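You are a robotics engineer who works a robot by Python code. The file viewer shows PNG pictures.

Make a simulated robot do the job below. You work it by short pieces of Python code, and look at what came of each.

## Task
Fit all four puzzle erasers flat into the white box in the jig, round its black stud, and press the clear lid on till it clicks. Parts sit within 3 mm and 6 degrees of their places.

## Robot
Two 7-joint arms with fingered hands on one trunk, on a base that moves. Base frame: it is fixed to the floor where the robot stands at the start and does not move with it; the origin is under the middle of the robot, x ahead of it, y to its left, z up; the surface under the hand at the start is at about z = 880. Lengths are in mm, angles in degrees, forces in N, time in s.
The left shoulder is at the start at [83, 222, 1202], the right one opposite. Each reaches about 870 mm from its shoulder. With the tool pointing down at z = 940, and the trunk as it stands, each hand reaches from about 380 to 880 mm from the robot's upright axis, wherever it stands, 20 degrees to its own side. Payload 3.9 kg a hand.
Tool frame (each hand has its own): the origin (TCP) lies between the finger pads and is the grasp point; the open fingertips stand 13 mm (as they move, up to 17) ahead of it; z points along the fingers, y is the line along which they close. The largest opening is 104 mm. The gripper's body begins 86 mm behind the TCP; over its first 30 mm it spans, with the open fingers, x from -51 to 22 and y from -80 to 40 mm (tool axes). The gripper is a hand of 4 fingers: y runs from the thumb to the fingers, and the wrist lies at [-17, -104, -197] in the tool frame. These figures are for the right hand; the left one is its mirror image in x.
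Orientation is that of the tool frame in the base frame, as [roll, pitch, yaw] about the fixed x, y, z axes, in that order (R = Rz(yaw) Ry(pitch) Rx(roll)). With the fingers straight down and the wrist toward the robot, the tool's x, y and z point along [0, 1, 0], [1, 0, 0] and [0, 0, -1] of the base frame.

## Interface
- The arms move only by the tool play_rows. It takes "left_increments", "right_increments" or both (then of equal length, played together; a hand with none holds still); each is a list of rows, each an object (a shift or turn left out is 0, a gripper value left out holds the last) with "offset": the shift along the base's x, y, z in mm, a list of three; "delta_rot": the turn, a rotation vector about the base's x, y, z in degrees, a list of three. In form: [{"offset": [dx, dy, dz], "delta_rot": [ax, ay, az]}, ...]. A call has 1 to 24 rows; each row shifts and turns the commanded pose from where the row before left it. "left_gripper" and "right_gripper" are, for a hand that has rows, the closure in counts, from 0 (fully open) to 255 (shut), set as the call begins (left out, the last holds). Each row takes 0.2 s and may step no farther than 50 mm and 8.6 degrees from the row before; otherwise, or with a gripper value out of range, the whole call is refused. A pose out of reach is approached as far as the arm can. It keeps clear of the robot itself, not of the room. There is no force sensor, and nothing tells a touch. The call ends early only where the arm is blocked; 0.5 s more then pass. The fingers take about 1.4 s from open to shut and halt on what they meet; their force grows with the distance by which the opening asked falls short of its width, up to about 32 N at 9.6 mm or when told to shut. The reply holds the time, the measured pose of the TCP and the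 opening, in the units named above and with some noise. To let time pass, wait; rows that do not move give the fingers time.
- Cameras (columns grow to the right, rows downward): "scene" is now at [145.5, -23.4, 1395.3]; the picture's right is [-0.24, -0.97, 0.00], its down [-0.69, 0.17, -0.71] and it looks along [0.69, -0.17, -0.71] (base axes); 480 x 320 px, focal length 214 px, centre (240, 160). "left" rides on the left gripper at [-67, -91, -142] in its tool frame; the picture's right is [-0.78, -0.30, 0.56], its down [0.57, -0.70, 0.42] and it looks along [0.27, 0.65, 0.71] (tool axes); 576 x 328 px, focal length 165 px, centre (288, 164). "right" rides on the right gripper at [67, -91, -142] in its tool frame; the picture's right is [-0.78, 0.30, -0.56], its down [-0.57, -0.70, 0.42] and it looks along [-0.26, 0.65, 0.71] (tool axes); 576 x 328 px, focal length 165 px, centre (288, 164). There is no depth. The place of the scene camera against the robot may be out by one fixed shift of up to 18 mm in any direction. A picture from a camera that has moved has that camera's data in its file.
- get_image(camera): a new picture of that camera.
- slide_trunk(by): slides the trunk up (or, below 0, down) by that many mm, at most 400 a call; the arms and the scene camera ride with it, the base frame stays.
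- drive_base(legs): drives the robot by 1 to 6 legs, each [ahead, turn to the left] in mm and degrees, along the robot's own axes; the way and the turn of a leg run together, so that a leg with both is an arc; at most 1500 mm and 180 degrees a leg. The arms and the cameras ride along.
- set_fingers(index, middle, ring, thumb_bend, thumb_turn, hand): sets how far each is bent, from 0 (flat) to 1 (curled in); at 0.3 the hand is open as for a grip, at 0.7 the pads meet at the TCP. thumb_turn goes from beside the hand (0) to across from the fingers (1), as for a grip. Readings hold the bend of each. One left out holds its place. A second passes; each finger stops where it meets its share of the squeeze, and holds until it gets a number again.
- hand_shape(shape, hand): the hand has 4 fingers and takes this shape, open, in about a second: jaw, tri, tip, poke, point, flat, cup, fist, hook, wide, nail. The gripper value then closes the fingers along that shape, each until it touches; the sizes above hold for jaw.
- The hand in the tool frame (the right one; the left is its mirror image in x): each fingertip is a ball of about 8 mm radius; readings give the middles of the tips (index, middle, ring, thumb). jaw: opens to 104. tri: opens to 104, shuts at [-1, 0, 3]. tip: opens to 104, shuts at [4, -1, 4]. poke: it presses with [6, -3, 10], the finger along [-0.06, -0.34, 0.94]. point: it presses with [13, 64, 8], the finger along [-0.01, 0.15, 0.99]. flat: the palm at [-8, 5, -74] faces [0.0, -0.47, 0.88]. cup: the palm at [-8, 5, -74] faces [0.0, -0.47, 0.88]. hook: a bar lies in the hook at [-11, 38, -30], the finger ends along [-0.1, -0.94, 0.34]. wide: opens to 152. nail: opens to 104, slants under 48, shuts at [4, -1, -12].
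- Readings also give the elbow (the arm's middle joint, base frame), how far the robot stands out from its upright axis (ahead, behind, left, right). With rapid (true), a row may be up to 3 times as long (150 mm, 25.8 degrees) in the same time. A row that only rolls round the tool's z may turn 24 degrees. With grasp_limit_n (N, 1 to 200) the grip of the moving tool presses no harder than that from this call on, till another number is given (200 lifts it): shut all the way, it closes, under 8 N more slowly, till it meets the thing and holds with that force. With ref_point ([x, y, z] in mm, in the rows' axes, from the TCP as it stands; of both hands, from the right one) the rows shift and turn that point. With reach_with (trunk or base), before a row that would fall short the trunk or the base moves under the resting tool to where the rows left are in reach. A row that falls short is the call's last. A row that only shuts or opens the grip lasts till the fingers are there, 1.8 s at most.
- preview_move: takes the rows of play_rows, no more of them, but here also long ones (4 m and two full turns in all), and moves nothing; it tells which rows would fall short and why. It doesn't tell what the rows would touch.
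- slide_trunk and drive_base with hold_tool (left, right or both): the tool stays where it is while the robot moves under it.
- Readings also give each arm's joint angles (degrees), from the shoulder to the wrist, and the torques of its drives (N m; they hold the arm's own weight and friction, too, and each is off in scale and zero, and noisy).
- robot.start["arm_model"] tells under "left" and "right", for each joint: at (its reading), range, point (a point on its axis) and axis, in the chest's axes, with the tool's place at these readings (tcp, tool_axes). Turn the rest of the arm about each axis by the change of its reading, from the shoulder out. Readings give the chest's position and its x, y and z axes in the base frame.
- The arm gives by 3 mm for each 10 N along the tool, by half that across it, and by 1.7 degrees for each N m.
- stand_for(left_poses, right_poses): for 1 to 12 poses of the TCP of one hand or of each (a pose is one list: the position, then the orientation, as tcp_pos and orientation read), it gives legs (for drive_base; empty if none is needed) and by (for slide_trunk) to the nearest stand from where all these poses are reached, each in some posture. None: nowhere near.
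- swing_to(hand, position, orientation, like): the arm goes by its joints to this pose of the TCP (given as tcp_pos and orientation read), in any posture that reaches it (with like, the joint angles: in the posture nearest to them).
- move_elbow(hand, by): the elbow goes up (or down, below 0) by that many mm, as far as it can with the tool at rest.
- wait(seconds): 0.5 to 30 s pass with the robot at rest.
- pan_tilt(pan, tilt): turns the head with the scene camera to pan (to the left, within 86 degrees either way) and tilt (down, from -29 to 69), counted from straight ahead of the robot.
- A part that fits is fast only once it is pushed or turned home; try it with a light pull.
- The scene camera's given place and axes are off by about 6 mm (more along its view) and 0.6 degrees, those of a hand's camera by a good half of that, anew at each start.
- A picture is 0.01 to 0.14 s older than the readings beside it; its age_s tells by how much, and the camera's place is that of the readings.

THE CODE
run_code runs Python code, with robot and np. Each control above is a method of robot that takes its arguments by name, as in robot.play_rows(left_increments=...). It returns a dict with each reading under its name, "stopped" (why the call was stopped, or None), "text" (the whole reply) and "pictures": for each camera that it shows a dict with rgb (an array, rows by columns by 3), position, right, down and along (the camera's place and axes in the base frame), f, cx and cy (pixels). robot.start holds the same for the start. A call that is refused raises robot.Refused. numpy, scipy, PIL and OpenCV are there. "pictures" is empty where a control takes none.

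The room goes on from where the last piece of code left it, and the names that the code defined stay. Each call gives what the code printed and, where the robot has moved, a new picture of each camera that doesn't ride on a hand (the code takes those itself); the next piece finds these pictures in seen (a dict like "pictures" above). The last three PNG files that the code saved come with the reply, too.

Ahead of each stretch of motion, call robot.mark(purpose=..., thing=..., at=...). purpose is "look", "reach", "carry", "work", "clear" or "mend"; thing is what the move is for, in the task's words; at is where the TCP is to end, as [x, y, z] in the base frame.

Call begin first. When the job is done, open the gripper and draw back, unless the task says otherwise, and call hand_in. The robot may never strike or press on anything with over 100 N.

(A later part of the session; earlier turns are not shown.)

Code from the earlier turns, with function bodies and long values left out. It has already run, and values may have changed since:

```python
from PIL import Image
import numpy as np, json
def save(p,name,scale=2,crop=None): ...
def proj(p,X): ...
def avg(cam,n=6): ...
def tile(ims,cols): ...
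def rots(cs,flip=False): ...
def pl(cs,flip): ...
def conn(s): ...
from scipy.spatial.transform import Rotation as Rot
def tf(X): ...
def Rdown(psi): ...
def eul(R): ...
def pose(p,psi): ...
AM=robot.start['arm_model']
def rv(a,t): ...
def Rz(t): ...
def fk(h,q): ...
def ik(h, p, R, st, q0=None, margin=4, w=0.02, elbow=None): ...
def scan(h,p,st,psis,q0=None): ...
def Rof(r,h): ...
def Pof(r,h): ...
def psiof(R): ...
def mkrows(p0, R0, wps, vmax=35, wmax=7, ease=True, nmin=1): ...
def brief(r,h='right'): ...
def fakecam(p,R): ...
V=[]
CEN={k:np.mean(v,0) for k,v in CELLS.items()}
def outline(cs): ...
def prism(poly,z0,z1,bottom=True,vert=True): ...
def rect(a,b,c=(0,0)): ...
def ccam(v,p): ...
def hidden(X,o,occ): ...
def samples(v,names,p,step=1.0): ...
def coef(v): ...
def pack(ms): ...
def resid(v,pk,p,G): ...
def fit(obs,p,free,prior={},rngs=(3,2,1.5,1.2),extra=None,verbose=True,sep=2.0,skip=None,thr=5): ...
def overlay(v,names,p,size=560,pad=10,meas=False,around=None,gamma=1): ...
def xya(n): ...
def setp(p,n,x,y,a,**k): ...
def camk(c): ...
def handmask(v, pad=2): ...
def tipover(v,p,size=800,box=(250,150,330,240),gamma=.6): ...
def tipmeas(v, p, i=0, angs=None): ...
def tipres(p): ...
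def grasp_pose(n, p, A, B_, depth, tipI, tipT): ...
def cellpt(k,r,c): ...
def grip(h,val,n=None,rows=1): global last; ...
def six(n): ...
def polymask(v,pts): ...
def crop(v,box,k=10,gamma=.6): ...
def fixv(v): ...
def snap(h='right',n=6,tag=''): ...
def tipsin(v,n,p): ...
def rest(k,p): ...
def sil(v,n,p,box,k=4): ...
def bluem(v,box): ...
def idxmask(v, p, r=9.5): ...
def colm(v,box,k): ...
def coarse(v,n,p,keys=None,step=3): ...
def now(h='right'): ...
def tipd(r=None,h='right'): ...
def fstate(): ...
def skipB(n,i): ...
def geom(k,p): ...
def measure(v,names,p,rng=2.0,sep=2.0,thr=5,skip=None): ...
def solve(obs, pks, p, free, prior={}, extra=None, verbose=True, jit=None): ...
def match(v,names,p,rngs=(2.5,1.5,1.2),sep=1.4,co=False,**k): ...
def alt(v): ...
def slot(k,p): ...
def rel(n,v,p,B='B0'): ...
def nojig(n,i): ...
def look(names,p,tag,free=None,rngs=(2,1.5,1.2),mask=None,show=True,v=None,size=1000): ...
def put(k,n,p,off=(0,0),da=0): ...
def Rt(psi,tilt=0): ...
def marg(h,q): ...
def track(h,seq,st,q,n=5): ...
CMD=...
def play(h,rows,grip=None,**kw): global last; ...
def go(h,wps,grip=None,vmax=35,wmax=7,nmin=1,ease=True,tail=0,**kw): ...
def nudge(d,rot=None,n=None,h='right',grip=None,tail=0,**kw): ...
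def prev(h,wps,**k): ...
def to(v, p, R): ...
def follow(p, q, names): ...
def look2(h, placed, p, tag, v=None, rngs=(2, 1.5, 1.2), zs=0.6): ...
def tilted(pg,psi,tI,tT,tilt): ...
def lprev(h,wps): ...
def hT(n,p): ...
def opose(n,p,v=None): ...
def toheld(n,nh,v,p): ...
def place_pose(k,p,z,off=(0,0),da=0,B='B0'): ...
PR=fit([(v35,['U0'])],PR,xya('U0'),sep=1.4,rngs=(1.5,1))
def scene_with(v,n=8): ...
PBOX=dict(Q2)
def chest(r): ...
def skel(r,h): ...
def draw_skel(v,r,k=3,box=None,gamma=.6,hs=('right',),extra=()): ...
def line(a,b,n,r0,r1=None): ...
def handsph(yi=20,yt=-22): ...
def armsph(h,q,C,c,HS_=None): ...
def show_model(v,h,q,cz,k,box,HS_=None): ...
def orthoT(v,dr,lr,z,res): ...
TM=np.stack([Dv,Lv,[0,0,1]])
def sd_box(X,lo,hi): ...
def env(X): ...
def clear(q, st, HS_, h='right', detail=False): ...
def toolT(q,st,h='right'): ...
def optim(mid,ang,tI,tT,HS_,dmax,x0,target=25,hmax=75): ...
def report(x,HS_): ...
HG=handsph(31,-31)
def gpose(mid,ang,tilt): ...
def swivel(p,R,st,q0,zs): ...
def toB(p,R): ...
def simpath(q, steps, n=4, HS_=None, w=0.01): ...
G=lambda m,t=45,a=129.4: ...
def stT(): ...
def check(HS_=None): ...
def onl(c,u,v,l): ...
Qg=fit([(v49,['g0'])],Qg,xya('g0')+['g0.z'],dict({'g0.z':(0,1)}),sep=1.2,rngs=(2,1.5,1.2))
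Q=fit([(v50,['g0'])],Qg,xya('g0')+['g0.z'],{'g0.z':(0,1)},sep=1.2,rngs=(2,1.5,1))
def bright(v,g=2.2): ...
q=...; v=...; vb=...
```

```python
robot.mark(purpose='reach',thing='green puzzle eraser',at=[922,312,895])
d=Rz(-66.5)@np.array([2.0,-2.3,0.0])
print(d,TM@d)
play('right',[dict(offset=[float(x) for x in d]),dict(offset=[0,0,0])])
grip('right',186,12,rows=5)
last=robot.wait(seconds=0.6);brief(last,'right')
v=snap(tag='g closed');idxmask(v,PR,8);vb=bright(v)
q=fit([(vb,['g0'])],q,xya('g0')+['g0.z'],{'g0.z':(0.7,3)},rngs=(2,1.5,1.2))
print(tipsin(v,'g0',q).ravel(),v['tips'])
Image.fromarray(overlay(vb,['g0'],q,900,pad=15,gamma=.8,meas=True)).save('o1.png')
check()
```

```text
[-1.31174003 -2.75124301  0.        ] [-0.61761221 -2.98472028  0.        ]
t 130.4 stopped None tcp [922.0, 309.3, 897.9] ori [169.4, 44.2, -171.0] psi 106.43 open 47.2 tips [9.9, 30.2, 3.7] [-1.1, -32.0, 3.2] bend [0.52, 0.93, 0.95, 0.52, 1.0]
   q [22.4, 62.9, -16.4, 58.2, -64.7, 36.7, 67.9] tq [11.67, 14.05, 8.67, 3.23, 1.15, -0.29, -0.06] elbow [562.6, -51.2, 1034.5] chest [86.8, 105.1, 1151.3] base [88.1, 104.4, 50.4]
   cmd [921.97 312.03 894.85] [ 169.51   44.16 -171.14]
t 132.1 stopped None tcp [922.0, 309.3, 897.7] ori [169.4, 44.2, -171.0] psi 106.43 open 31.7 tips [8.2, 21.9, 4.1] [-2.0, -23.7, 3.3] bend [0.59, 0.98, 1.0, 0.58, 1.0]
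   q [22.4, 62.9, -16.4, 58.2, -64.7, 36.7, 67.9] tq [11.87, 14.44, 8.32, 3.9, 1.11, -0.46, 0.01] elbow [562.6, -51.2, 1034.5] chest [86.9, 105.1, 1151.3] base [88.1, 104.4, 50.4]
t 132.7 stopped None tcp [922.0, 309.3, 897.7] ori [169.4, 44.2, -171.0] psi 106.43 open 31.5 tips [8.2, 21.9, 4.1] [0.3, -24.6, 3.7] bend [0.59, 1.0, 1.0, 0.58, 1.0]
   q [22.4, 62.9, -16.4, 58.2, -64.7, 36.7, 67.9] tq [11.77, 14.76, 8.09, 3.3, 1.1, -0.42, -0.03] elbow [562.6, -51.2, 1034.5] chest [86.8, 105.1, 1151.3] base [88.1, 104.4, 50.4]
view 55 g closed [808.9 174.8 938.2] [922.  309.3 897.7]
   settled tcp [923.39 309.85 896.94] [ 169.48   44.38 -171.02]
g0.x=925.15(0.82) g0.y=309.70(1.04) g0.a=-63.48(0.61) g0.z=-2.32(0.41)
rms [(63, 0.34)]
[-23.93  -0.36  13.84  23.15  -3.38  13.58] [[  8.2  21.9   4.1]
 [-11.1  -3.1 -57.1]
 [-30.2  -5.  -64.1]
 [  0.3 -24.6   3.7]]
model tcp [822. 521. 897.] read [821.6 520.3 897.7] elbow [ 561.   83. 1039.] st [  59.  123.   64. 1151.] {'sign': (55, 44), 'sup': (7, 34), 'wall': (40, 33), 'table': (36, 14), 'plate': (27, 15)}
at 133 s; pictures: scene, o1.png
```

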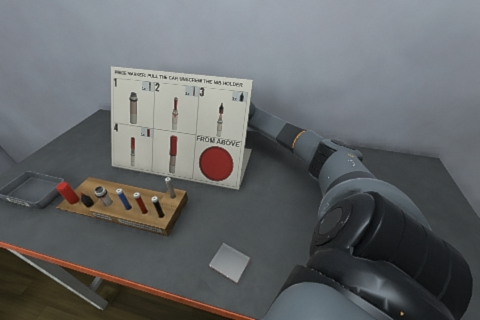

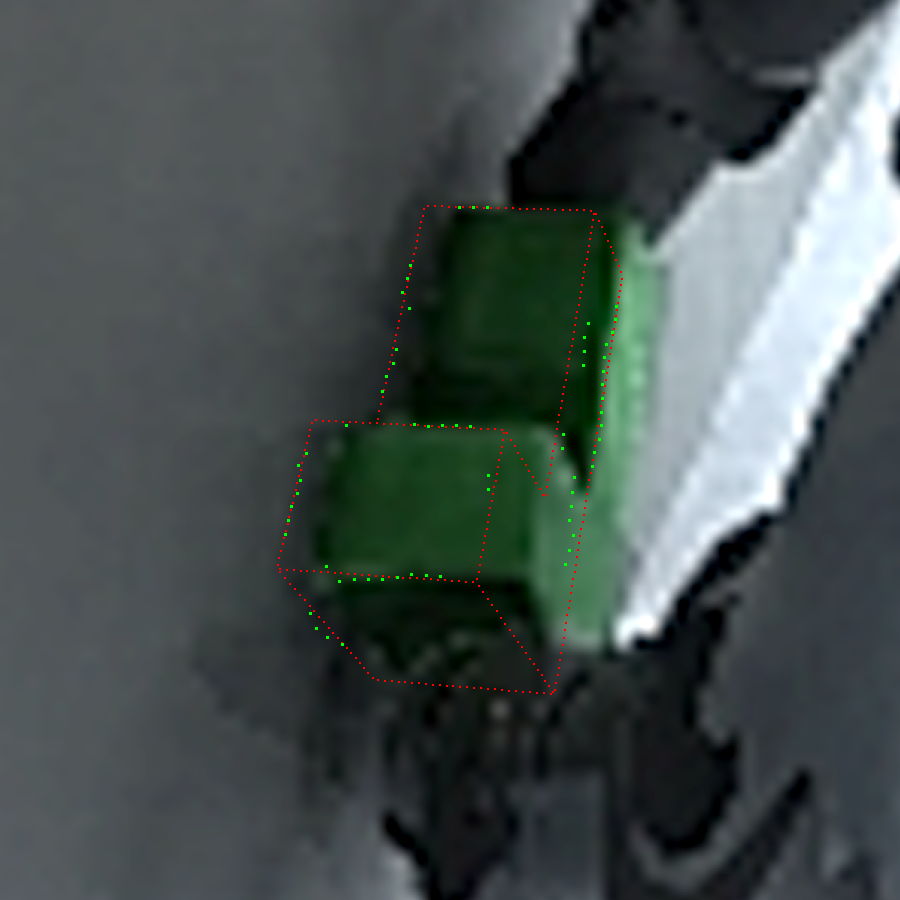

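```python
v55=v;vb=bright(v,2.2)
best=[]
for rx in (-15,0,15):
  for dz in (0,3):
    q1=dict(q);setp(q1,'g0',922,308,-66,z=dz,rx=0,ry=0)
    w=Rz(-66)@np.array([rx,0,0]);q1['g0.rx']=w[0];q1['g0.ry']=w[1]
    q1=coarse(vb,'g0',q1,keys=six('g0'))
    q1=fit([(vb,['g0'])],q1,six('g0'),{},rngs=(2,1.5,1.2))
    print(tipsin(v,'g0',q1).ravel());best.append(q1)
Image.fromarray(tile([overlay(vb,['g0'],b,500,pad=15,gamma=.8,meas=True) for b in best],3)).save('o1.png')
Image.fromarray(tile([crop(bright(V[54],3),(245,150,315,250),8,.8),crop(bright(V[55],3),(245,150,315,250),8,.8)],2)).save('o2.png')
```

```text
coarse [ 9.2089e+02  3.0430e+02  2.3800e+00 -6.5370e+01 -2.5000e-01 -1.5000e+00] 6.1
g0.x=919.95(1.08) g0.y=299.79(1.72) g0.z=3.41(0.51) g0.a=-71.59(1.79) g0.rx=-3.74(0.75) g0.ry=-0.34(0.82)
rms [(65, 0.25)]
[-30.81   4.2   10.16  16.1    7.88   6.96]
coarse [ 9.2244e+02  3.0634e+02  1.6300e+00 -6.4820e+01  1.4000e-01 -3.0000e+00] 6.4
g0.x=919.85(1.07) g0.y=300.07(1.60) g0.z=3.35(0.50) g0.a=-70.95(1.51) g0.rx=-3.43(0.69) g0.ry=-0.04(0.86)
rms [(67, 0.25)]
[-30.52   4.52  10.01  16.45   7.67   7.13]
coarse [923.26 308.05   1.07 -62.25   1.62  -1.24] 8.3
g0.x=919.84(1.07) g0.y=300.06(1.60) g0.z=3.36(0.50) g0.a=-70.96(1.51) g0.rx=-3.44(0.69) g0.ry=-0.05(0.86)
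rms [(67, 0.25)]
[-30.54   4.53  10.01  16.44   7.69   7.12]
coarse [922.63 307.16   1.47 -62.52   1.29  -2.61] 7.3
g0.x=919.48(1.10) g0.y=298.41(1.82) g0.z=3.72(0.54) g0.a=-73.23(1.92) g0.rx=-4.24(0.80) g0.ry=-0.37(0.84)
rms [(63, 0.24)]
[-32.04   4.14  10.22  14.72   9.17   6.63]
coarse [ 9.2556e+02  3.0904e+02  9.4000e-01 -6.5040e+01 -6.0000e-01 -1.2090e+01] 9.8
g0.x=919.00(1.06) g0.y=298.22(1.70) g0.z=5.08(0.54) g0.a=-71.37(1.94) g0.rx=-3.18(0.87) g0.ry=-5.37(1.05)
rms [(65, 0.3)]
[-31.93   6.4    8.67  14.92   9.7    4.29]
coarse [ 9.2345e+02  3.0718e+02  1.3400e+00 -6.4790e+01  2.1000e-01 -4.9700e+00] 6.3
g0.x=919.96(1.08) g0.y=300.25(1.61) g0.z=3.35(0.50) g0.a=-70.75(1.50) g0.rx=-3.42(0.68) g0.ry=-0.31(0.84)
rms [(66, 0.25)]
[-30.36   4.5   10.02  16.62   7.48   7.07]
at 133 s; pictures: o1.png, o2.png
```

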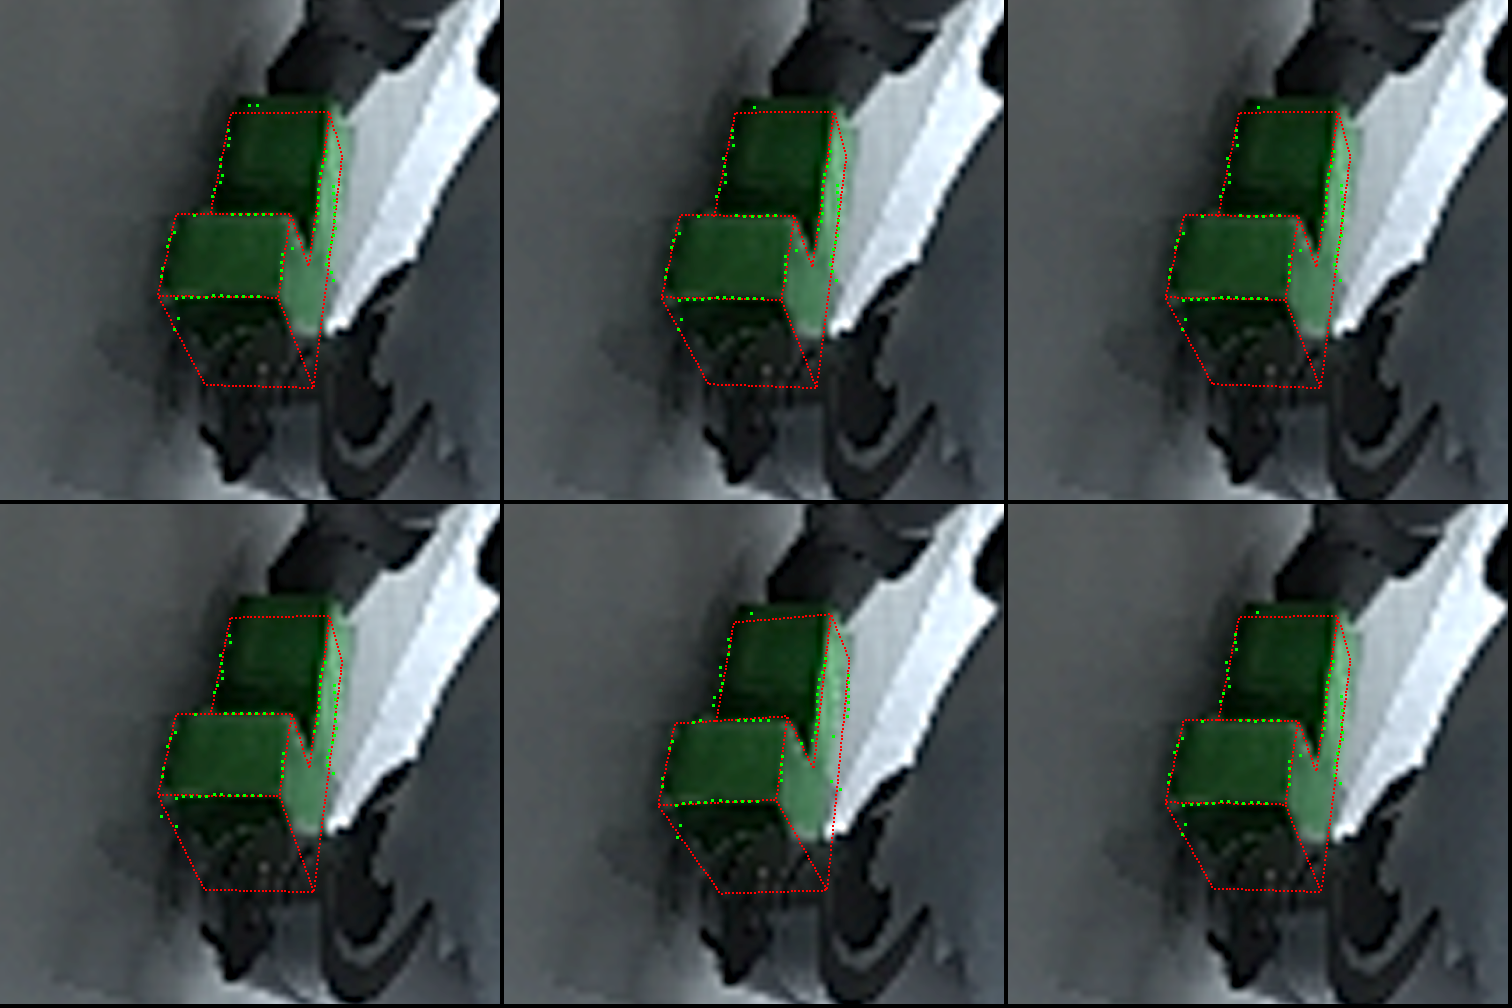

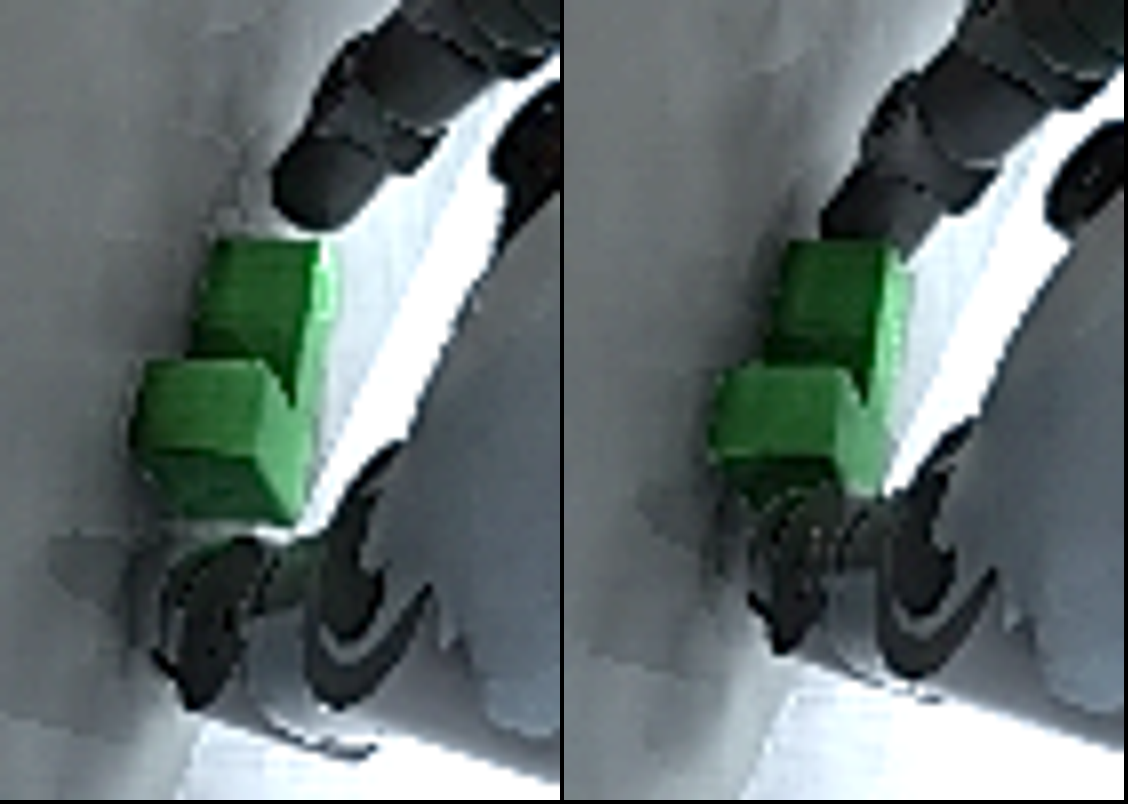

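```python
def tipx(n,v,mid=-3.13,s=.3):
    def ex(q):
        R,t=opose(n,q,v);T=(v['tcp']+v['tips'][[0,3]]@v['R'].T-t)@R
        return [(T[:,0].mean()-mid)/s]
    return ex
res=[]
for a0 in (-60,-64,-68):
    q1=dict(q);setp(q1,'g0',922.3,305.5,a0,z=2,rx=0,ry=0)
    q1=fit([(vb,['g0'])],q1,six('g0'),{'g0.rx':(0,4),'g0.ry':(0,4)},rngs=(2.5,2,1.5,1.2),extra=tipx('g0',v55),thr=4)
    print(tipsin(v55,'g0',q1).ravel());res.append(q1)
Image.fromarray(tile([overlay(bright(v55,3),['g0'],b,600,pad=10,gamma=.8,meas=True) for b in res],3)).save('o1.png')
Image.fromarray(tipover(bright(v55,3),PR)).save('o2.png')
```

```text
g0.x=921.44(0.59) g0.y=304.54(0.50) g0.z=2.36(0.23) g0.a=-65.51(0.67) g0.rx=-2.04(0.51) g0.ry=-0.30(0.84)
rms [(66, 0.25)]
[-26.71   4.21  10.13  20.4    2.87   8.22]
g0.x=921.45(0.59) g0.y=304.59(0.51) g0.z=2.30(0.23) g0.a=-65.61(0.69) g0.rx=-1.97(0.51) g0.ry=0.12(0.82)
rms [(67, 0.27)]
[-26.72   4.08  10.1   20.4    2.82   8.39]
g0.x=921.48(0.59) g0.y=304.62(0.51) g0.z=2.30(0.23) g0.a=-65.63(0.70) g0.rx=-1.96(0.52) g0.ry=0.13(0.81)
rms [(66, 0.27)]
[-26.71   4.04  10.1   20.41   2.8    8.39]
at 133 s; pictures: o1.png, o2.png
```

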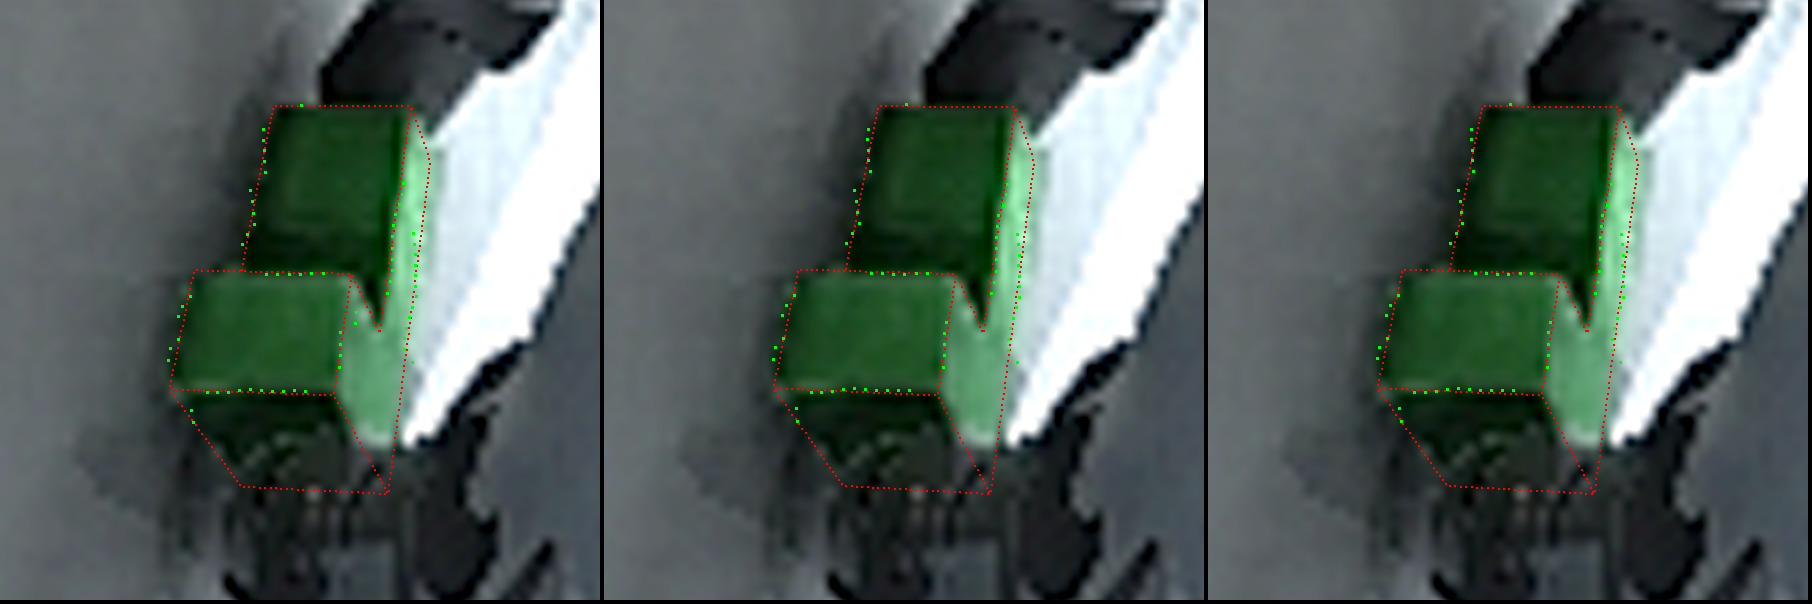

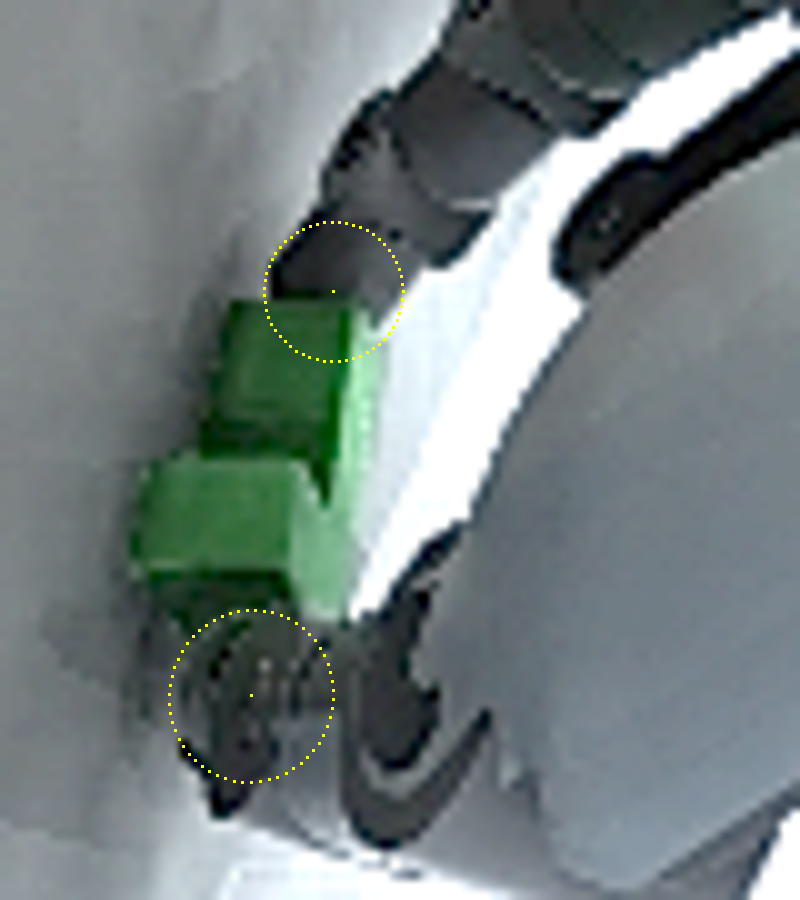

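```python
QG=res[1];toheld('g0','gh',v55,QG)
robot.mark(purpose='carry',thing='green puzzle eraser',at=[400,-88,905])
p0,R0=CMD['right']
play('right',[dict(offset=[float(x) for x in TM.T@np.array(d)]) for d in ([0,-1,4.],[0.5,-3,6.],[0.5,-5,6.])])
v=snap(tag='g lifted');idxmask(v,PR,8);vb=bright(v,2.2)
q=fit([(vb,['gh'])],QG,six('gh'),{'gh.rx':(0,4),'gh.ry':(0,4)},rngs=(2,1.5,1.2),extra=tipx('gh',v),thr=4)
print(tipsin(v,'gh',q).ravel())
Image.fromarray(overlay(bright(v,2.5),['gh'],q,800,pad=20,gamma=.8,meas=True)).save('o1.png')
check()
print(AM['right']['range'])
```

```text
t 133.8 stopped None tcp [919.8, 301.9, 913.1] ori [169.4, 44.2, -171.0] psi 106.43 open 31.5 tips [8.2, 21.9, 4.1] [0.3, -24.6, 3.7] bend [0.59, 1.0, 1.0, 0.58, 1.0]
   q [20.9, 65.5, -15.5, 60.8, -64.2, 37.2, 69.9] tq [10.94, 15.36, 8.61, 3.3, 1.17, -0.54, -0.02] elbow [566.0, -61.7, 1045.9] chest [86.8, 105.1, 1151.3] base [88.1, 104.4, 50.4]
   cmd [920.8  303.05 910.85] [ 169.51   44.16 -171.14]
view 56 g lifted [806.1 166.7 952.8] [919.8 301.9 913.1]
   settled tcp [920.69 301.72 911.72] [ 169.31   44.35 -171.2 ]
gh.x=-4.88(0.35) gh.y=5.29(1.00) gh.z=-14.26(0.30) gh.a=-170.05(1.00) gh.rx=0.24(0.62) gh.ry=1.02(0.55)
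rms [(78, 0.27)]
[-26.75   7.06   9.    20.32   4.21   7.93]
model tcp [822. 513. 913.] read [821.2 512.6 913.1] elbow [ 563.   72. 1048.] st [  59.  123.   64. 1151.] {'sign': (47, 44), 'sup': (15, 34), 'wall': (40, 33), 'table': (52, 14), 'plate': (39, 15)}
[[-66.0, 170.0], [-23.0, 147.0], [-147.0, 147.0], [2.0, 144.0], [-164.0, 164.0], [-115.0, 115.0], [-172.0, 172.0]]
at 134 s; pictures: scene, o1.png
```

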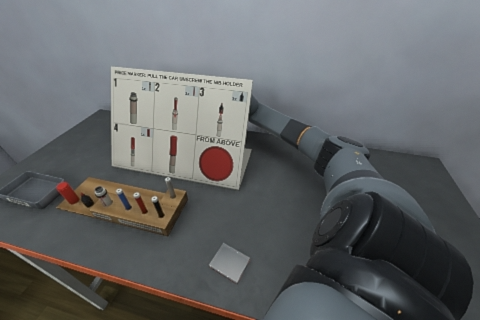

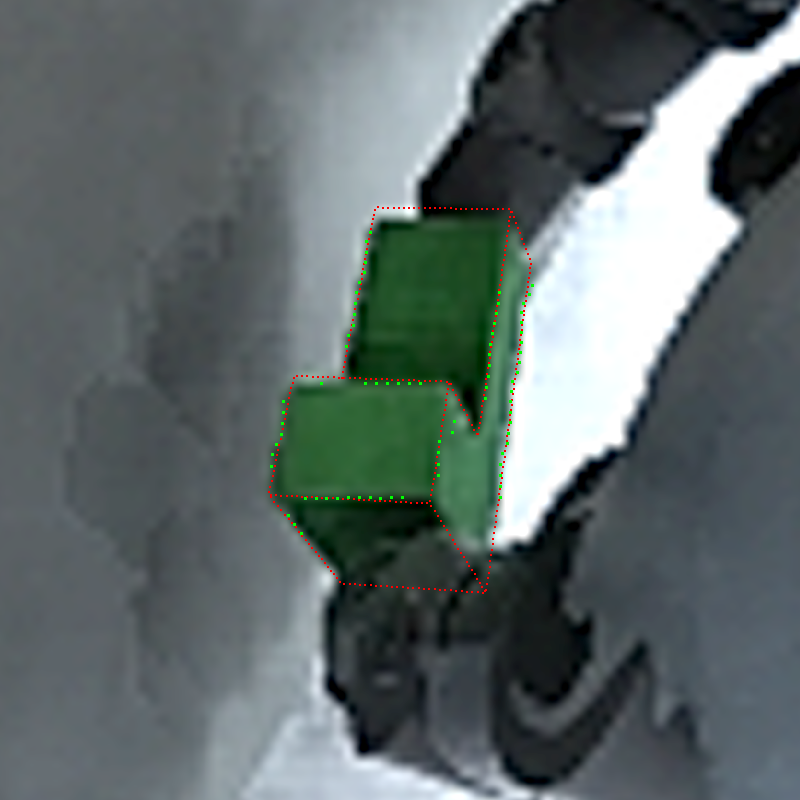

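```python
PG=dict(PBOX);PG.update({k:x for k,x in QG.items() if k.startswith('gh')})
pf,Rf=place_pose('g',PG,14.5);print(pf,eul(Rf),Rf.round(2))
pT,RT=TM@pf,TM@Rf
qn=np.array(last['right_joint angles'])
rng=np.random.default_rng(0);rg=np.array(AM['right']['range'])
for st in [(0,0,13.8),(0,0,30),(59,123,64),(30,60,40),(0,0,64),(0,-100,30),(20,-150,45)]:
  for z in (1150,1256,1340,1416):
    sols=[]
    for q0 in [qn,[0,60,-20,90,-70,80,60],[0,90,0,90,-90,90,90],[30,60,-40,100,-40,90,40]]:
        q,e=ik('right',pT,RT,(*st,z),np.array(q0,float),margin=5,w=0.01)
        if e<2:
            m=min((q-rg[:,0]).min(),(rg[:,1]-q).min());sols.append((q.round().astype(int).tolist(),round(m),toolT(q,(*st,z))[2][3].round().tolist(),clear(q,(*st,z),HG,detail=True).get('table')))
    print(st,z,sols[:2])
```

```text
[402.76244445 -78.79501442 910.79908673] [np.float64(166.7686818436776), np.float64(44.77233269271234), np.float64(-120.98468556419857)] [[-0.37 -0.92  0.16]
 [-0.61  0.36  0.71]
 [-0.7   0.16 -0.69]]
(0, 0, 13.8) 1150 [([24, 55, -33, 102, -58, 84, 41], 31, [296.0, -383.0, 1003.0], (47, 34)), ([19, 47, -25, 101, -66, 91, 44], 24, [282.0, -362.0, 967.0], (34, 53))]
(0, 0, 13.8) 1256 [([20, 50, -40, 91, -64, 82, 28], 33, [280.0, -369.0, 1078.0], (47, 34)), ([15, 43, -30, 90, -72, 89, 31], 26, [261.0, -351.0, 1049.0], (47, 34))]
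(0, 0, 13.8) 1340 [([20, 45, -47, 78, -65, 80, 17], 35, [279.0, -348.0, 1143.0], (47, 34)), ([15, 37, -34, 77, -76, 87, 19], 28, [254.0, -330.0, 1115.0], (47, 34))]
(0, 0, 13.8) 1416 [([20, 36, -47, 62, -69, 81, 6], 34, [273.0, -310.0, 1192.0], (47, 34)), ([16, 31, -38, 61, -78, 86, 8], 29, [258.0, -300.0, 1178.0], (47, 34))]
(0, 0, 30) 1150 [([-9, 67, -7, 112, -53, 80, 36], 32, [301.0, -391.0, 1034.0], (47, 34)), ([-9, 57, -2, 112, -61, 87, 41], 28, [287.0, -373.0, 992.0], (47, 34))]
(0, 0, 30) 1256 [([-7, 64, -21, 102, -57, 76, 23], 39, [300.0, -379.0, 1116.0], (47, 34)), ([-9, 54, -13, 101, -66, 83, 27], 32, [276.0, -364.0, 1080.0], (47, 34))]
(0, 0, 30) 1340 [([-3, 57, -30, 89, -60, 74, 14], 41, [299.0, -356.0, 1169.0], (47, 34)), ([-7, 49, -20, 88, -70, 81, 17], 34, [274.0, -344.0, 1141.0], (47, 34))]
(0, 0, 30) 1416 [([0, 48, -35, 74, -63, 75, 5], 40, [297.0, -323.0, 1212.0], (47, 34)), ([-3, 43, -26, 73, -72, 80, 6], 35, [277.0, -314.0, 1194.0], (47, 34))]
(59, 123, 64) 1150 [([-7, 142, -113, 132, 10, 80, -72], 5, [471.0, 4.0, 1362.0], (47, 34)), ([-7, 142, -113, 132, 10, 80, -72], 5, [471.0, 4.0, 1362.0], (47, 34))]
(59, 123, 64) 1256 [([-16, 120, -100, 123, 21, 69, -77], 21, [527.0, -28.0, 1377.0], (47, 34)), ([-25, 120, -91, 123, 23, 70, -78], 21, [531.0, -22.0, 1376.0], (47, 34))]
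(59, 123, 64) 1340 [([-61, 99, -45, 108, 18, 62, -69], 5, [517.0, -90.0, 1389.0], (47, 34)), ([-61, 99, -45, 108, 18, 62, -69], 5, [517.0, -90.0, 1389.0], (47, 34))]
(59, 123, 64) 1416 [([-56, 74, -37, 89, -6, 62, -51], 10, [455.0, -154.0, 1381.0], (47, 34)), ([-61, 63, -21, 85, -23, 65, -40], 5, [409.0, -180.0, 1365.0], (47, 34))]
(30, 60, 40) 1150 [([27, 131, -87, 132, -6, 65, -21], 12, [357.0, -268.0, 1313.0], (47, 34)), ([-39, 44, 27, 120, -64, 99, 35], 16, [237.0, -314.0, 993.0], (47, 34))]
(30, 60, 40) 1256 [([-12, 112, -55, 120, -4, 55, -28], 24, [415.0, -271.0, 1339.0], (47, 34)), ([-43, 59, 7, 109, -58, 80, 14], 23, [273.0, -337.0, 1153.0], (47, 34))]
(30, 60, 40) 1340 [([-33, 70, -18, 99, -47, 68, -2], 33, [329.0, -324.0, 1248.0], (47, 34)), ([-35, 56, -6, 97, -61, 78, 5], 31, [285.0, -318.0, 1202.0], (47, 34))]
(30, 60, 40) 1416 [([-24, 58, -24, 83, -55, 72, -6], 42, [318.0, -296.0, 1261.0], (47, 34)), ([-26, 51, -16, 82, -63, 77, -3], 38, [295.0, -290.0, 1243.0], (47, 34))]
(0, 0, 64) 1150 [([-56, 26, 45, 120, -62, 101, 31], 10, [225.0, -298.0, 1009.0], (47, 34)), ([-51, 21, 47, 120, -66, 106, 34], 9, [219.0, -280.0, 981.0], (44, 52))]
(0, 0, 64) 1256 [([1, 122, -93, 125, 22, 61, -55], 19, [464.0, -151.0, 1386.0], (47, 34)), ([-15, 123, -78, 125, 26, 62, -58], 19, [469.0, -136.0, 1388.0], (47, 34))]
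(0, 0, 64) 1340 [([-61, 88, -19, 105, 0, 55, -37], 5, [439.0, -241.0, 1359.0], (47, 34)), ([-61, 88, -19, 105, 0, 55, -37], 5, [439.0, -241.0, 1359.0], (47, 34))]
(0, 0, 64) 1416 [([-46, 60, -17, 85, -32, 63, -19], 20, [371.0, -274.0, 1316.0], (47, 34)), ([-47, 56, -12, 84, -38, 65, -16], 19, [357.0, -277.0, 1305.0], (47, 34))]
(0, -100, 30) 1150 [([13, 61, -26, 108, -58, 72, 46], 36, [363.0, -429.0, 1011.0], (47, 34)), ([10, 51, -18, 107, -67, 80, 50], 35, [343.0, -411.0, 970.0], (37, 52))]
(0, -100, 30) 1256 [([10, 54, -33, 98, -63, 70, 33], 45, [344.0, -417.0, 1083.0], (47, 34)), ([6, 46, -24, 97, -72, 77, 36], 38, [318.0, -403.0, 1050.0], (47, 34))]
(0, -100, 30) 1340 [([10, 48, -39, 85, -64, 69, 22], 46, [333.0, -396.0, 1140.0], (47, 34)), ([5, 40, -28, 84, -74, 76, 25], 39, [306.0, -383.0, 1114.0], (47, 34))]
(0, -100, 30) 1416 [([10, 39, -40, 70, -67, 70, 12], 45, [320.0, -363.0, 1188.0], (47, 34)), ([7, 34, -31, 69, -76, 75, 13], 40, [300.0, -354.0, 1173.0], (47, 34))]
(20, -150, 45) 1150 [([-10, 66, -8, 118, -58, 63, 47], 26, [408.0, -449.0, 1027.0], (47, 34)), ([-10, 55, -3, 117, -67, 72, 53], 27, [384.0, -434.0, 980.0], (46, 52))]
(20, -150, 45) 1256 [([-9, 60, -21, 107, -60, 60, 34], 37, [395.0, -439.0, 1102.0], (47, 34)), ([-12, 50, -13, 106, -71, 68, 38], 38, [363.0, -429.0, 1064.0], (47, 34))]
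(20, -150, 45) 1340 [([-6, 53, -29, 94, -61, 59, 23], 50, [383.0, -419.0, 1155.0], (47, 34)), ([-10, 44, -19, 93, -72, 67, 26], 48, [350.0, -411.0, 1126.0], (47, 34))]
(20, -150, 45) 1416 [([-4, 44, -32, 79, -63, 61, 13], 54, [366.0, -390.0, 1197.0], (47, 34)), ([-7, 38, -23, 79, -72, 67, 15], 48, [341.0, -383.0, 1180.0], (47, 34))]
at 134 s; pictures: none, as the robot has not moved
```

```python
S8=avg('scene',10);S8['cam']='scene'
print(S8['position'],S8['along'])
a=crop(S8,(200,232,260,292),12,1.0)
print([ (k,np.round(proj(V[k],[414,172,885])[0]).tolist(),round(float(np.linalg.norm(V[k]['position']-[414,172,885]))),V[k].get('cam')) for k in (range(len(V)) if isinstance(V,list) else V) if (np.array([414,172,885])-V[k]['position'])@V[k]['along']>0 and 0<proj(V[k],[414,172,885])[0][0]<576 and 0<proj(V[k],[414,172,885])[0][1]<328])
u=proj(V[44],[414,172,885])[0].astype(int)
b=crop(V[44],(u[0]-30,u[1]-30,u[0]+30,u[1]+30),12,1.0)
Image.fromarray(tile([a,b],2)).save('o1.png')
L=avg('left',6);save(L,'o2.png',2)
```

```text
[ 220.2  144.2 1355.2] [ 0.7437  0.0053 -0.6684]
[(35, [327.0, 97.0], 585, 'right'), (36, [332.0, 90.0], 575, 'right'), (37, [332.0, 90.0], 575, 'right'), (38, [325.0, 89.0], 558, 'right'), (39, [272.0, 60.0], 398, 'right'), (40, [274.0, 58.0], 397, 'right'), (41, [276.0, 56.0], 395, 'right'), (42, [278.0, 55.0], 394, 'right'), (43, [277.0, 55.0], 394, 'right'), (44, [265.0, 68.0], 408, 'right'), (45, [312.0, 140.0], 464, 'right')]
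at 134 s; pictures: o1.png, o2.png
```

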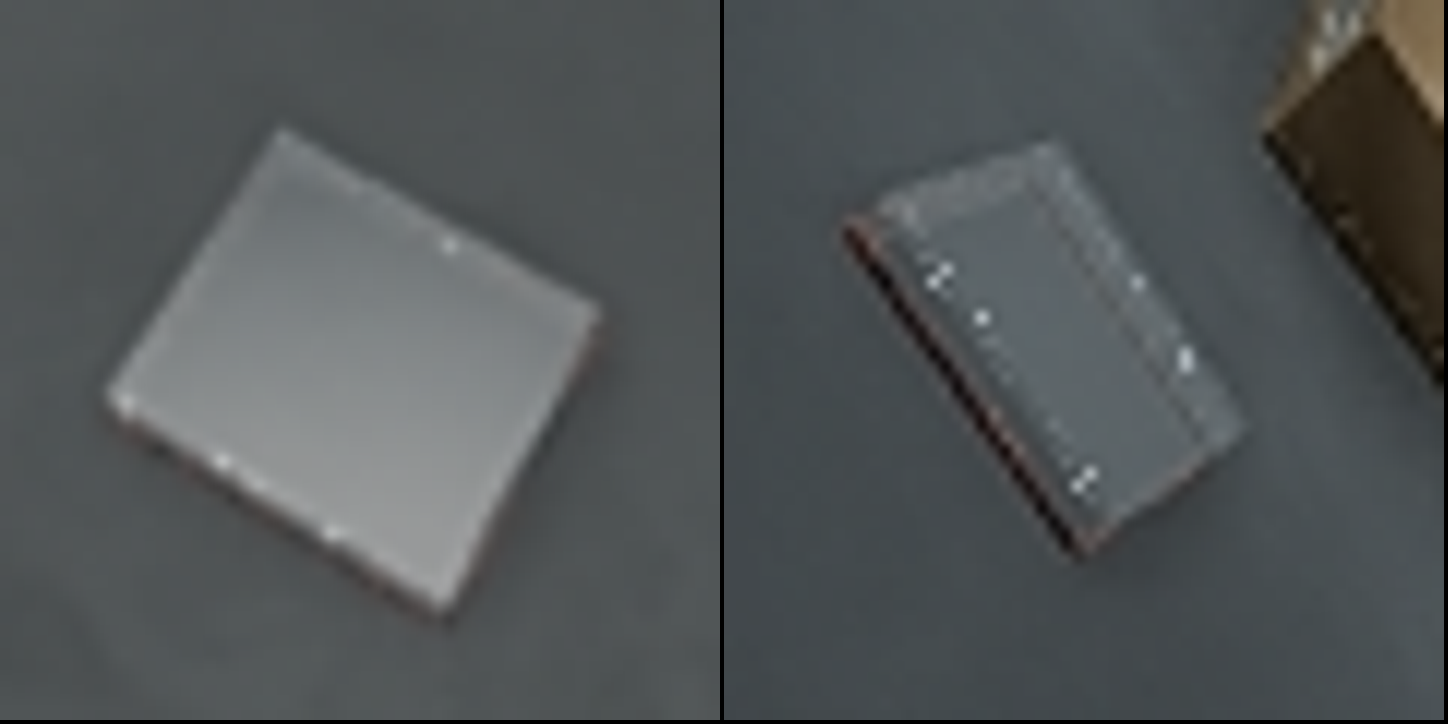

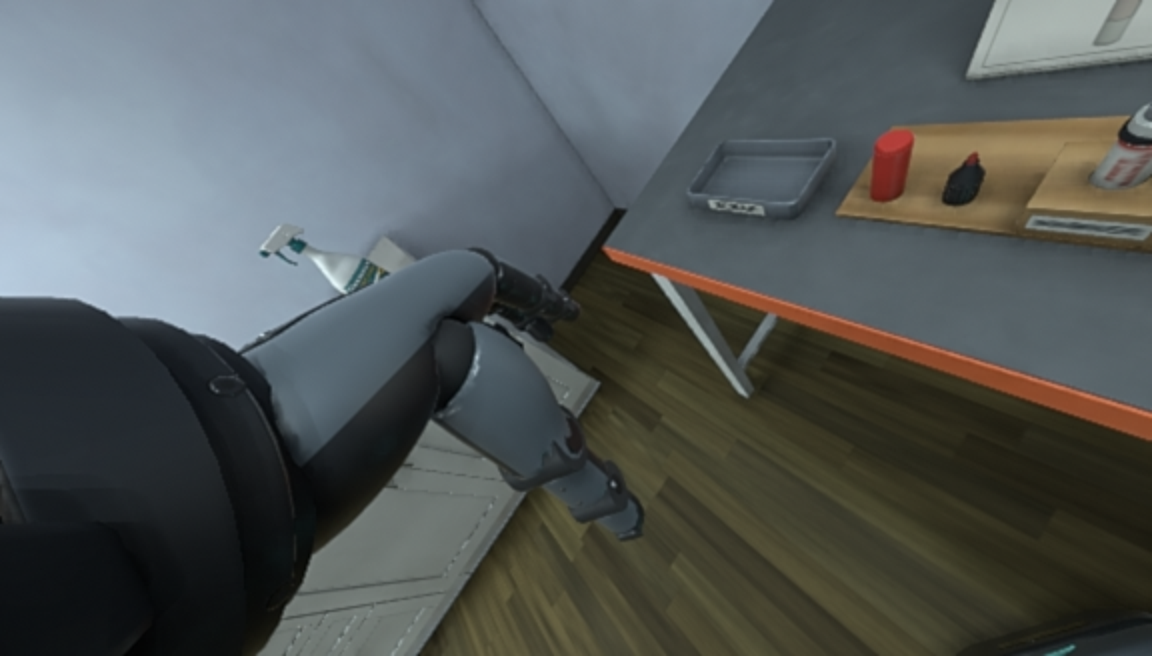

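```python
def margin(h,q):
    rg=np.array(AM[h]['range']);return round(min((q-rg[:,0]).min(),(rg[:,1]-q).min()))
ql=np.array(last['left_joint angles'])
print(AM['left']['range'])
def elb(h,q,st):
    t,R_,pts,_=fk(h,q);return (Rz(st[2])@pts[3]+[st[0],st[1],st[3]]).round()
for st in [(0,0,13.8),(-46,38,14),(-16,62,14),(-60,45,4),(-20,0,0)]:
  for z in (1256,1340):
    s=(*st,z);print(s)
    q,e=ik('right',pT,RT,s,qn,margin=3,w=0.01);print('   green',q.round(),round(e,1),margin('right',q),elb('right',q,s))
    q1=q
    for nm,p_,ps in (('lid',[414,172,892],60),('box',[391,-103,902],76.5)):
        q1,e=ik('right',TM@p_,TM@Rdown(ps),s,q1,margin=3,w=0.01);print('   R',nm,q1.round(),round(e,1),margin('right',q1),elb('right',q1,s))
    q1=ql
    for nm,p_,ps in (('lid',[414,172,892],-30),('box',[391,-103,902],-13.5)):
        q1,e=ik('left',TM@p_,TM@Rdown(ps),s,q1,margin=3,w=0.01);print('   L',nm,q1.round(),round(e,1),margin('left',q1),elb('left',q1,s))
```

```text
[[-66.0, 170.0], [-23.0, 147.0], [-147.0, 147.0], [2.0, 144.0], [-164.0, 164.0], [-115.0, 115.0], [-172.0, 172.0]]
(0, 0, 13.8, 1256)
   green [ 20.  50. -40.  91. -64.  82.  28.] 0.0 33 [ 280. -369. 1078.]
   R lid [ 103.   19. -124.  106.   20.  -25.  104.] 0.0 23 [ 410.  -93. 1321.]
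   R box [  96.   72. -139.  125.   -8.    2.   76.] 0.0 8 [ 370. -353. 1342.]
   L lid [-14.  39. -23. 137.  23. -67.  10.] 0.0 7 [ -69.  390. 1026.]
   L box [  4.  -0. -61. 111. -24. -87.  45.] 0.0 23 [ 53. 213. 969.]
(0, 0, 13.8, 1340)
   green [ 20.  45. -47.  78. -65.  80.  17.] 0.0 35 [ 279. -348. 1144.]
   R lid [ 39.  17. -78.  95.  22. -52.  32.] 0.0 40 [ 322. -186. 1123.]
   R box [ 18.  62. -57. 125.  59. -43. -20.] 0.0 19 [ 266. -411. 1200.]
   L lid [-15.  38. -30. 125.  18. -54.  10.] 0.0 19 [ -76.  383. 1108.]
   L box [ -4.  -1. -59. 100. -30. -72.  46.] 0.0 22 [  17.  202. 1051.]
(-46, 38, 14, 1256)
   green [ 22.  51. -38.  82. -62.  89.  22.] 0.0 26 [ 247. -329. 1088.]
   R lid [ 105.   25. -130.  104.    6.  -16.  116.] 0.1 17 [ 370.  -80. 1339.]
   R box [  94.   77. -136.  117.  -15.   13.   80.] 0.0 11 [ 310. -335. 1338.]
   L lid [ -1.  37. -33. 130.  20. -70.  18.] 0.0 14 [ -54.  431. 1014.]
   L box [ 19.  -2. -63.  99. -15. -88.  55.] 0.0 21 [ 81. 254. 987.]
(-46, 38, 14, 1340)
   green [ 23.  44. -43.  68. -65.  88.  12.] 0.0 27 [ 246. -303. 1148.]
   R lid [  84.   24. -123.   95.   11.  -21.   94.] 0.0 24 [ 378. -103. 1315.]
   R box [  74.   70. -125.  108.   -8.    9.   66.] 0.0 22 [ 326. -328. 1352.]
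   L lid [ -4.  34. -37. 118.  15. -57.  16.] 0.0 26 [ -67.  416. 1090.]
   L box [ 11.  -4. -62.  88. -22. -74.  55.] 0.0 19 [  46.  241. 1061.]
(-16, 62, 14, 1256)
   green [ 16.  56. -36.  89. -60.  87.  22.] 0.0 28 [ 251. -333. 1096.]
   R lid [ 101.   31. -127.  113.   10.  -24.  106.] 0.1 20 [ 408.  -87. 1326.]
   R box [  99.   83. -135.  136.   88.  -10.  -22.] 0.1 8 [ 317. -329. 1356.]
   L lid [ -5.  39. -37. 135.  14. -69.  22.] 0.0 9 [ -43.  457. 1018.]
   L box [ 15.  -5. -67. 100. -20. -89.  56.] 0.0 18 [ 93. 261. 983.]
(-16, 62, 14, 1340)
   green [ 18.  50. -44.  76. -62.  85.  11.] 0.0 30 [ 255. -311. 1158.]
   R lid [ 42.  31. -83. 105.  23. -47.  37.] 0.0 39 [ 332. -182. 1154.]
   R box [ 27.  77. -66. 126.  74. -31. -28.] 0.0 18 [ 264. -374. 1273.]
   L lid [ -8.  36. -41. 123.   8. -56.  21.] 0.0 21 [ -58.  440. 1094.]
   L box [  9.  -4. -67.  89. -24. -76.  59.] 0.0 19 [  66.  260. 1059.]
(-60, 45, 4, 1256)
   green [ 38.  40. -49.  68. -62.  93.  20.] 0.0 22 [ 231. -306. 1090.]
   R lid [ 108.   13. -130.   91.   -8.   -5.  132.] 0.1 17 [ 317.  -80. 1336.]
   R box [  91.   63. -126.  105.  -22.   20.   89.] 0.0 21 [ 277. -336. 1318.]
   L lid [-12.  37. -23. 134.  18. -69.  18.] 0.0 10 [ -54.  435. 1020.]
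   L box [ 13.  -1. -54. 103. -20. -88.  52.] 0.0 22 [ 77. 245. 978.]
(-60, 45, 4, 1340)
   green [ 37.  33. -53.  53. -65.  92.   8.] 0.0 23 [ 231. -274. 1153.]
   R lid [  94.    7. -131.   78.  -17.   -6.  133.] 0.0 16 [ 321.  -75. 1340.]
   R box [  73.   57. -117.   94.  -27.   19.   86.] 0.0 30 [ 283. -331. 1325.]
   L lid [-14.  36. -28. 122.  13. -55.  18.] 0.0 22 [ -64.  425. 1099.]
   L box [  6.  -2. -53.  92. -26. -74.  54.] 0.0 21 [  46.  240. 1056.]
(-20, 0, 0, 1256)
   green [ 40.  35. -56.  73. -62.  86.  24.] 0.0 29 [ 259. -345. 1085.]
   R lid [ 111.    1. -126.   89.   14.   -9.  116.] 0.1 21 [ 328.  -90. 1330.]
   R box [  98.   51. -131.  110.   -9.   11.   84.] 0.0 16 [ 324. -347. 1334.]
   L lid [-29.  25.  -6. 141.  22. -70.  -0.] 0.0 3 [ -76.  334. 1017.]
   L box [ -8.  -4. -48. 116. -33. -84.  38.] 0.0 19 [ 29. 179. 970.]
(-20, 0, 0, 1340)
   green [ 41.  30. -64.  59. -60.  83.  12.] 0.0 32 [ 260. -320. 1155.]
   R lid [  87.   -0. -120.   81.   29.  -18.   80.] 0.0 23 [ 337. -118. 1300.]
   R box [  85.   44. -129.  104.   10.    5.   59.] 0.0 18 [ 336. -335. 1352.]
   L lid [-30.  34. -14. 128.  18. -52.   7.] 0.0 16 [ -77.  370. 1121.]
   L box [-12.  -3. -46. 105. -35. -70.  43.] 0.0 20 [   9.  188. 1054.]
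at 134 s; pictures: none, as the robot has not moved
```

```python
fl=lambda p,R:[float(x) for x in (*p,*eul(R))]
print(robot.stand_for(left_poses=[fl([414,172,892],Rdown(-30)),fl([391,-103,902],Rdown(-13.5)),fl([391,-103,950],Rdown(-13.5))],right_poses=[fl(pf,Rf),fl(pf+[0,0,50],Rf)]))
st0=stT();print(st0)
cur=(TM@CMD['right'][0],TM@CMD['right'][1])
print(cur[0],G((824,480,932))[0],Rot.from_matrix(G((824,480,932))[1]@cur[1].T).as_rotvec(degrees=True))
W=[(824,480,932),(825,400,940),(815,280,950),(790,190,960),(705,95,985)]
q=simpath(qn,[(*cur,st0)]+[(*G(m),st0) for m in W])
print('with yaw on the way')
W2=[((824,480,932),129.4),((825,400,940),129.4),((815,280,950),129.4),((780,190,960),131),((690,90,975),140),((620,20,985),148)]
q=simpath(qn,[(*cur,st0)]+[(*G(m,45,a),st0) for m,a in W2])
e=G((620,20,985),45,148)
s1=(*st0[:3],1256)
arc=lambda s,L=-145,T=-55:(st0[0]+L*np.sinc(np.radians(T*s)/2/np.pi)*s*np.cos(np.radians(st0[2]+T*s/2)),st0[1]+L*np.sinc(np.radians(T*s)/2/np.pi)*s*np.sin(np.radians(st0[2]+T*s/2)),st0[2]+T*s,1256)
q=simpath(q,[(*e,st0),(*e,s1)]+[(*e,arc(s)) for s in (.33,.66,1)]+[(pT+[0,0,50],RT,arc(1)),(pT,RT,arc(1))])
```

```text
{'stopped': None, 'text': 'legs: [[0.0, 18.4], [-237.2, 0.0], [0.0, -18.4]]\nby: 0.0', 'legs': [[0.0, 18.4], [-237.2, 0.0], [0.0, -18.4]], 'by': 0.0, 'pictures': {}}
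(np.float64(59.224589104647556), np.float64(122.77091693632357), np.float64(64.11914263911447), np.float64(1151.3))
[821.93041689 513.94435953 910.84855105] [825.23095816 479.91588497 937.35258504] [0.03817612 0.20734295 1.69750557]
[825. 480. 937.] [  59.  123.   64. 1151.] q [ 15  70 -11  65 -61  41  69] err 0.0 elbow [ 564.   45. 1061.] {'sign': (42, 44), 'sup': (22, 44), 'wall': (36, 33), 'table': (56, 14), 'plate': (43, 15)}
[826. 400. 945.] [  59.  123.   64. 1151.] q [ -5  73   5  73 -55  43  65] err 0.0 elbow [ 547.  -19. 1069.] {'sign': (41, 44), 'sup': (19, 3), 'wall': (35, 33)}
[816. 280. 955.] [  59.  123.   64. 1151.] q [-30  68  30  81 -53  51  59] err 0.0 elbow [ 500.  -97. 1068.] {'sup': (26, 13), 'wall': (37, 33)}
[791. 190. 965.] [  59.  123.   64. 1151.] q [-44  59  45  86 -52  59  56] err 0.0 elbow [ 449. -144. 1066.] {'wall': (51, 33)}
[706.  95. 990.] [  59.  123.   64. 1151.] q [-60  41  59 102 -51  67  54] err 0.0 elbow [ 347. -194. 1070.] {}
with yaw on the way
[825. 480. 937.] [  59.  123.   64. 1151.] q [ 15  70 -11  65 -61  41  69] err 0.0 elbow [ 564.   45. 1061.] {'sign': (42, 44), 'sup': (22, 44), 'wall': (36, 33), 'table': (56, 14), 'plate': (43, 15)}
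[826. 400. 945.] [  59.  123.   64. 1151.] q [ -5  73   5  73 -55  43  65] err 0.0 elbow [ 547.  -19. 1069.] {'sign': (41, 44), 'sup': (19, 3), 'wall': (35, 33)}
[816. 280. 955.] [  59.  123.   64. 1151.] q [-30  68  30  81 -53  51  59] err 0.0 elbow [ 500.  -97. 1068.] {'sup': (26, 13), 'wall': (37, 33)}
[781. 190. 965.] [  59.  123.   64. 1151.] q [-45  58  45  88 -52  60  55] err 0.0 elbow [ 445. -147. 1065.] {'wall': (54, 33)}
[691.  90. 980.] [  59.  123.   64. 1151.] q [-59  43  58  97 -49  77  46] err 0.0 elbow [ 358. -191. 1068.] {}
[621.  20. 990.] [  59.  123.   64. 1151.] q [-63  33  65  99 -48  94  39] err 0.0 elbow [ 301. -200. 1064.] {}
[621.  20. 990.] [  59.  123.   64. 1256.] q [-58  29  54  93 -57  92  28] err 0.0 elbow [ 294. -185. 1133.] {}
[621.  20. 990.] [  32.   84.   46. 1256.] q [-33  47  34  93 -62  84  39] err 0.0 elbow [ 310. -259. 1100.] {}
[621.  20. 990.] [  -6.   55.   28. 1256.] q [  7  50   3  79 -70  83  44] err 0.0 elbow [ 319. -277. 1079.] {}
[621.  20. 990.] [ -53.   40.    9. 1256.] q [ 46  31 -19  45 -79  88  36] err 0.0 elbow [ 304. -236. 1110.] {}
[410.  20. 961.] [ -53.   40.    9. 1256.] q [ 25  36 -23  80 -76 103  32] err 0.0 elbow [ 222. -292. 1052.] {'box': (45, 33)}
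[410.  20. 911.] [ -53.   40.    9. 1256.] q [ 23  34 -25  74 -78 102  25] err 0.0 elbow [ 216. -286. 1043.] {'box': (-5, 33), 'table': (47, 34)}
at 134 s; pictures: scene
```

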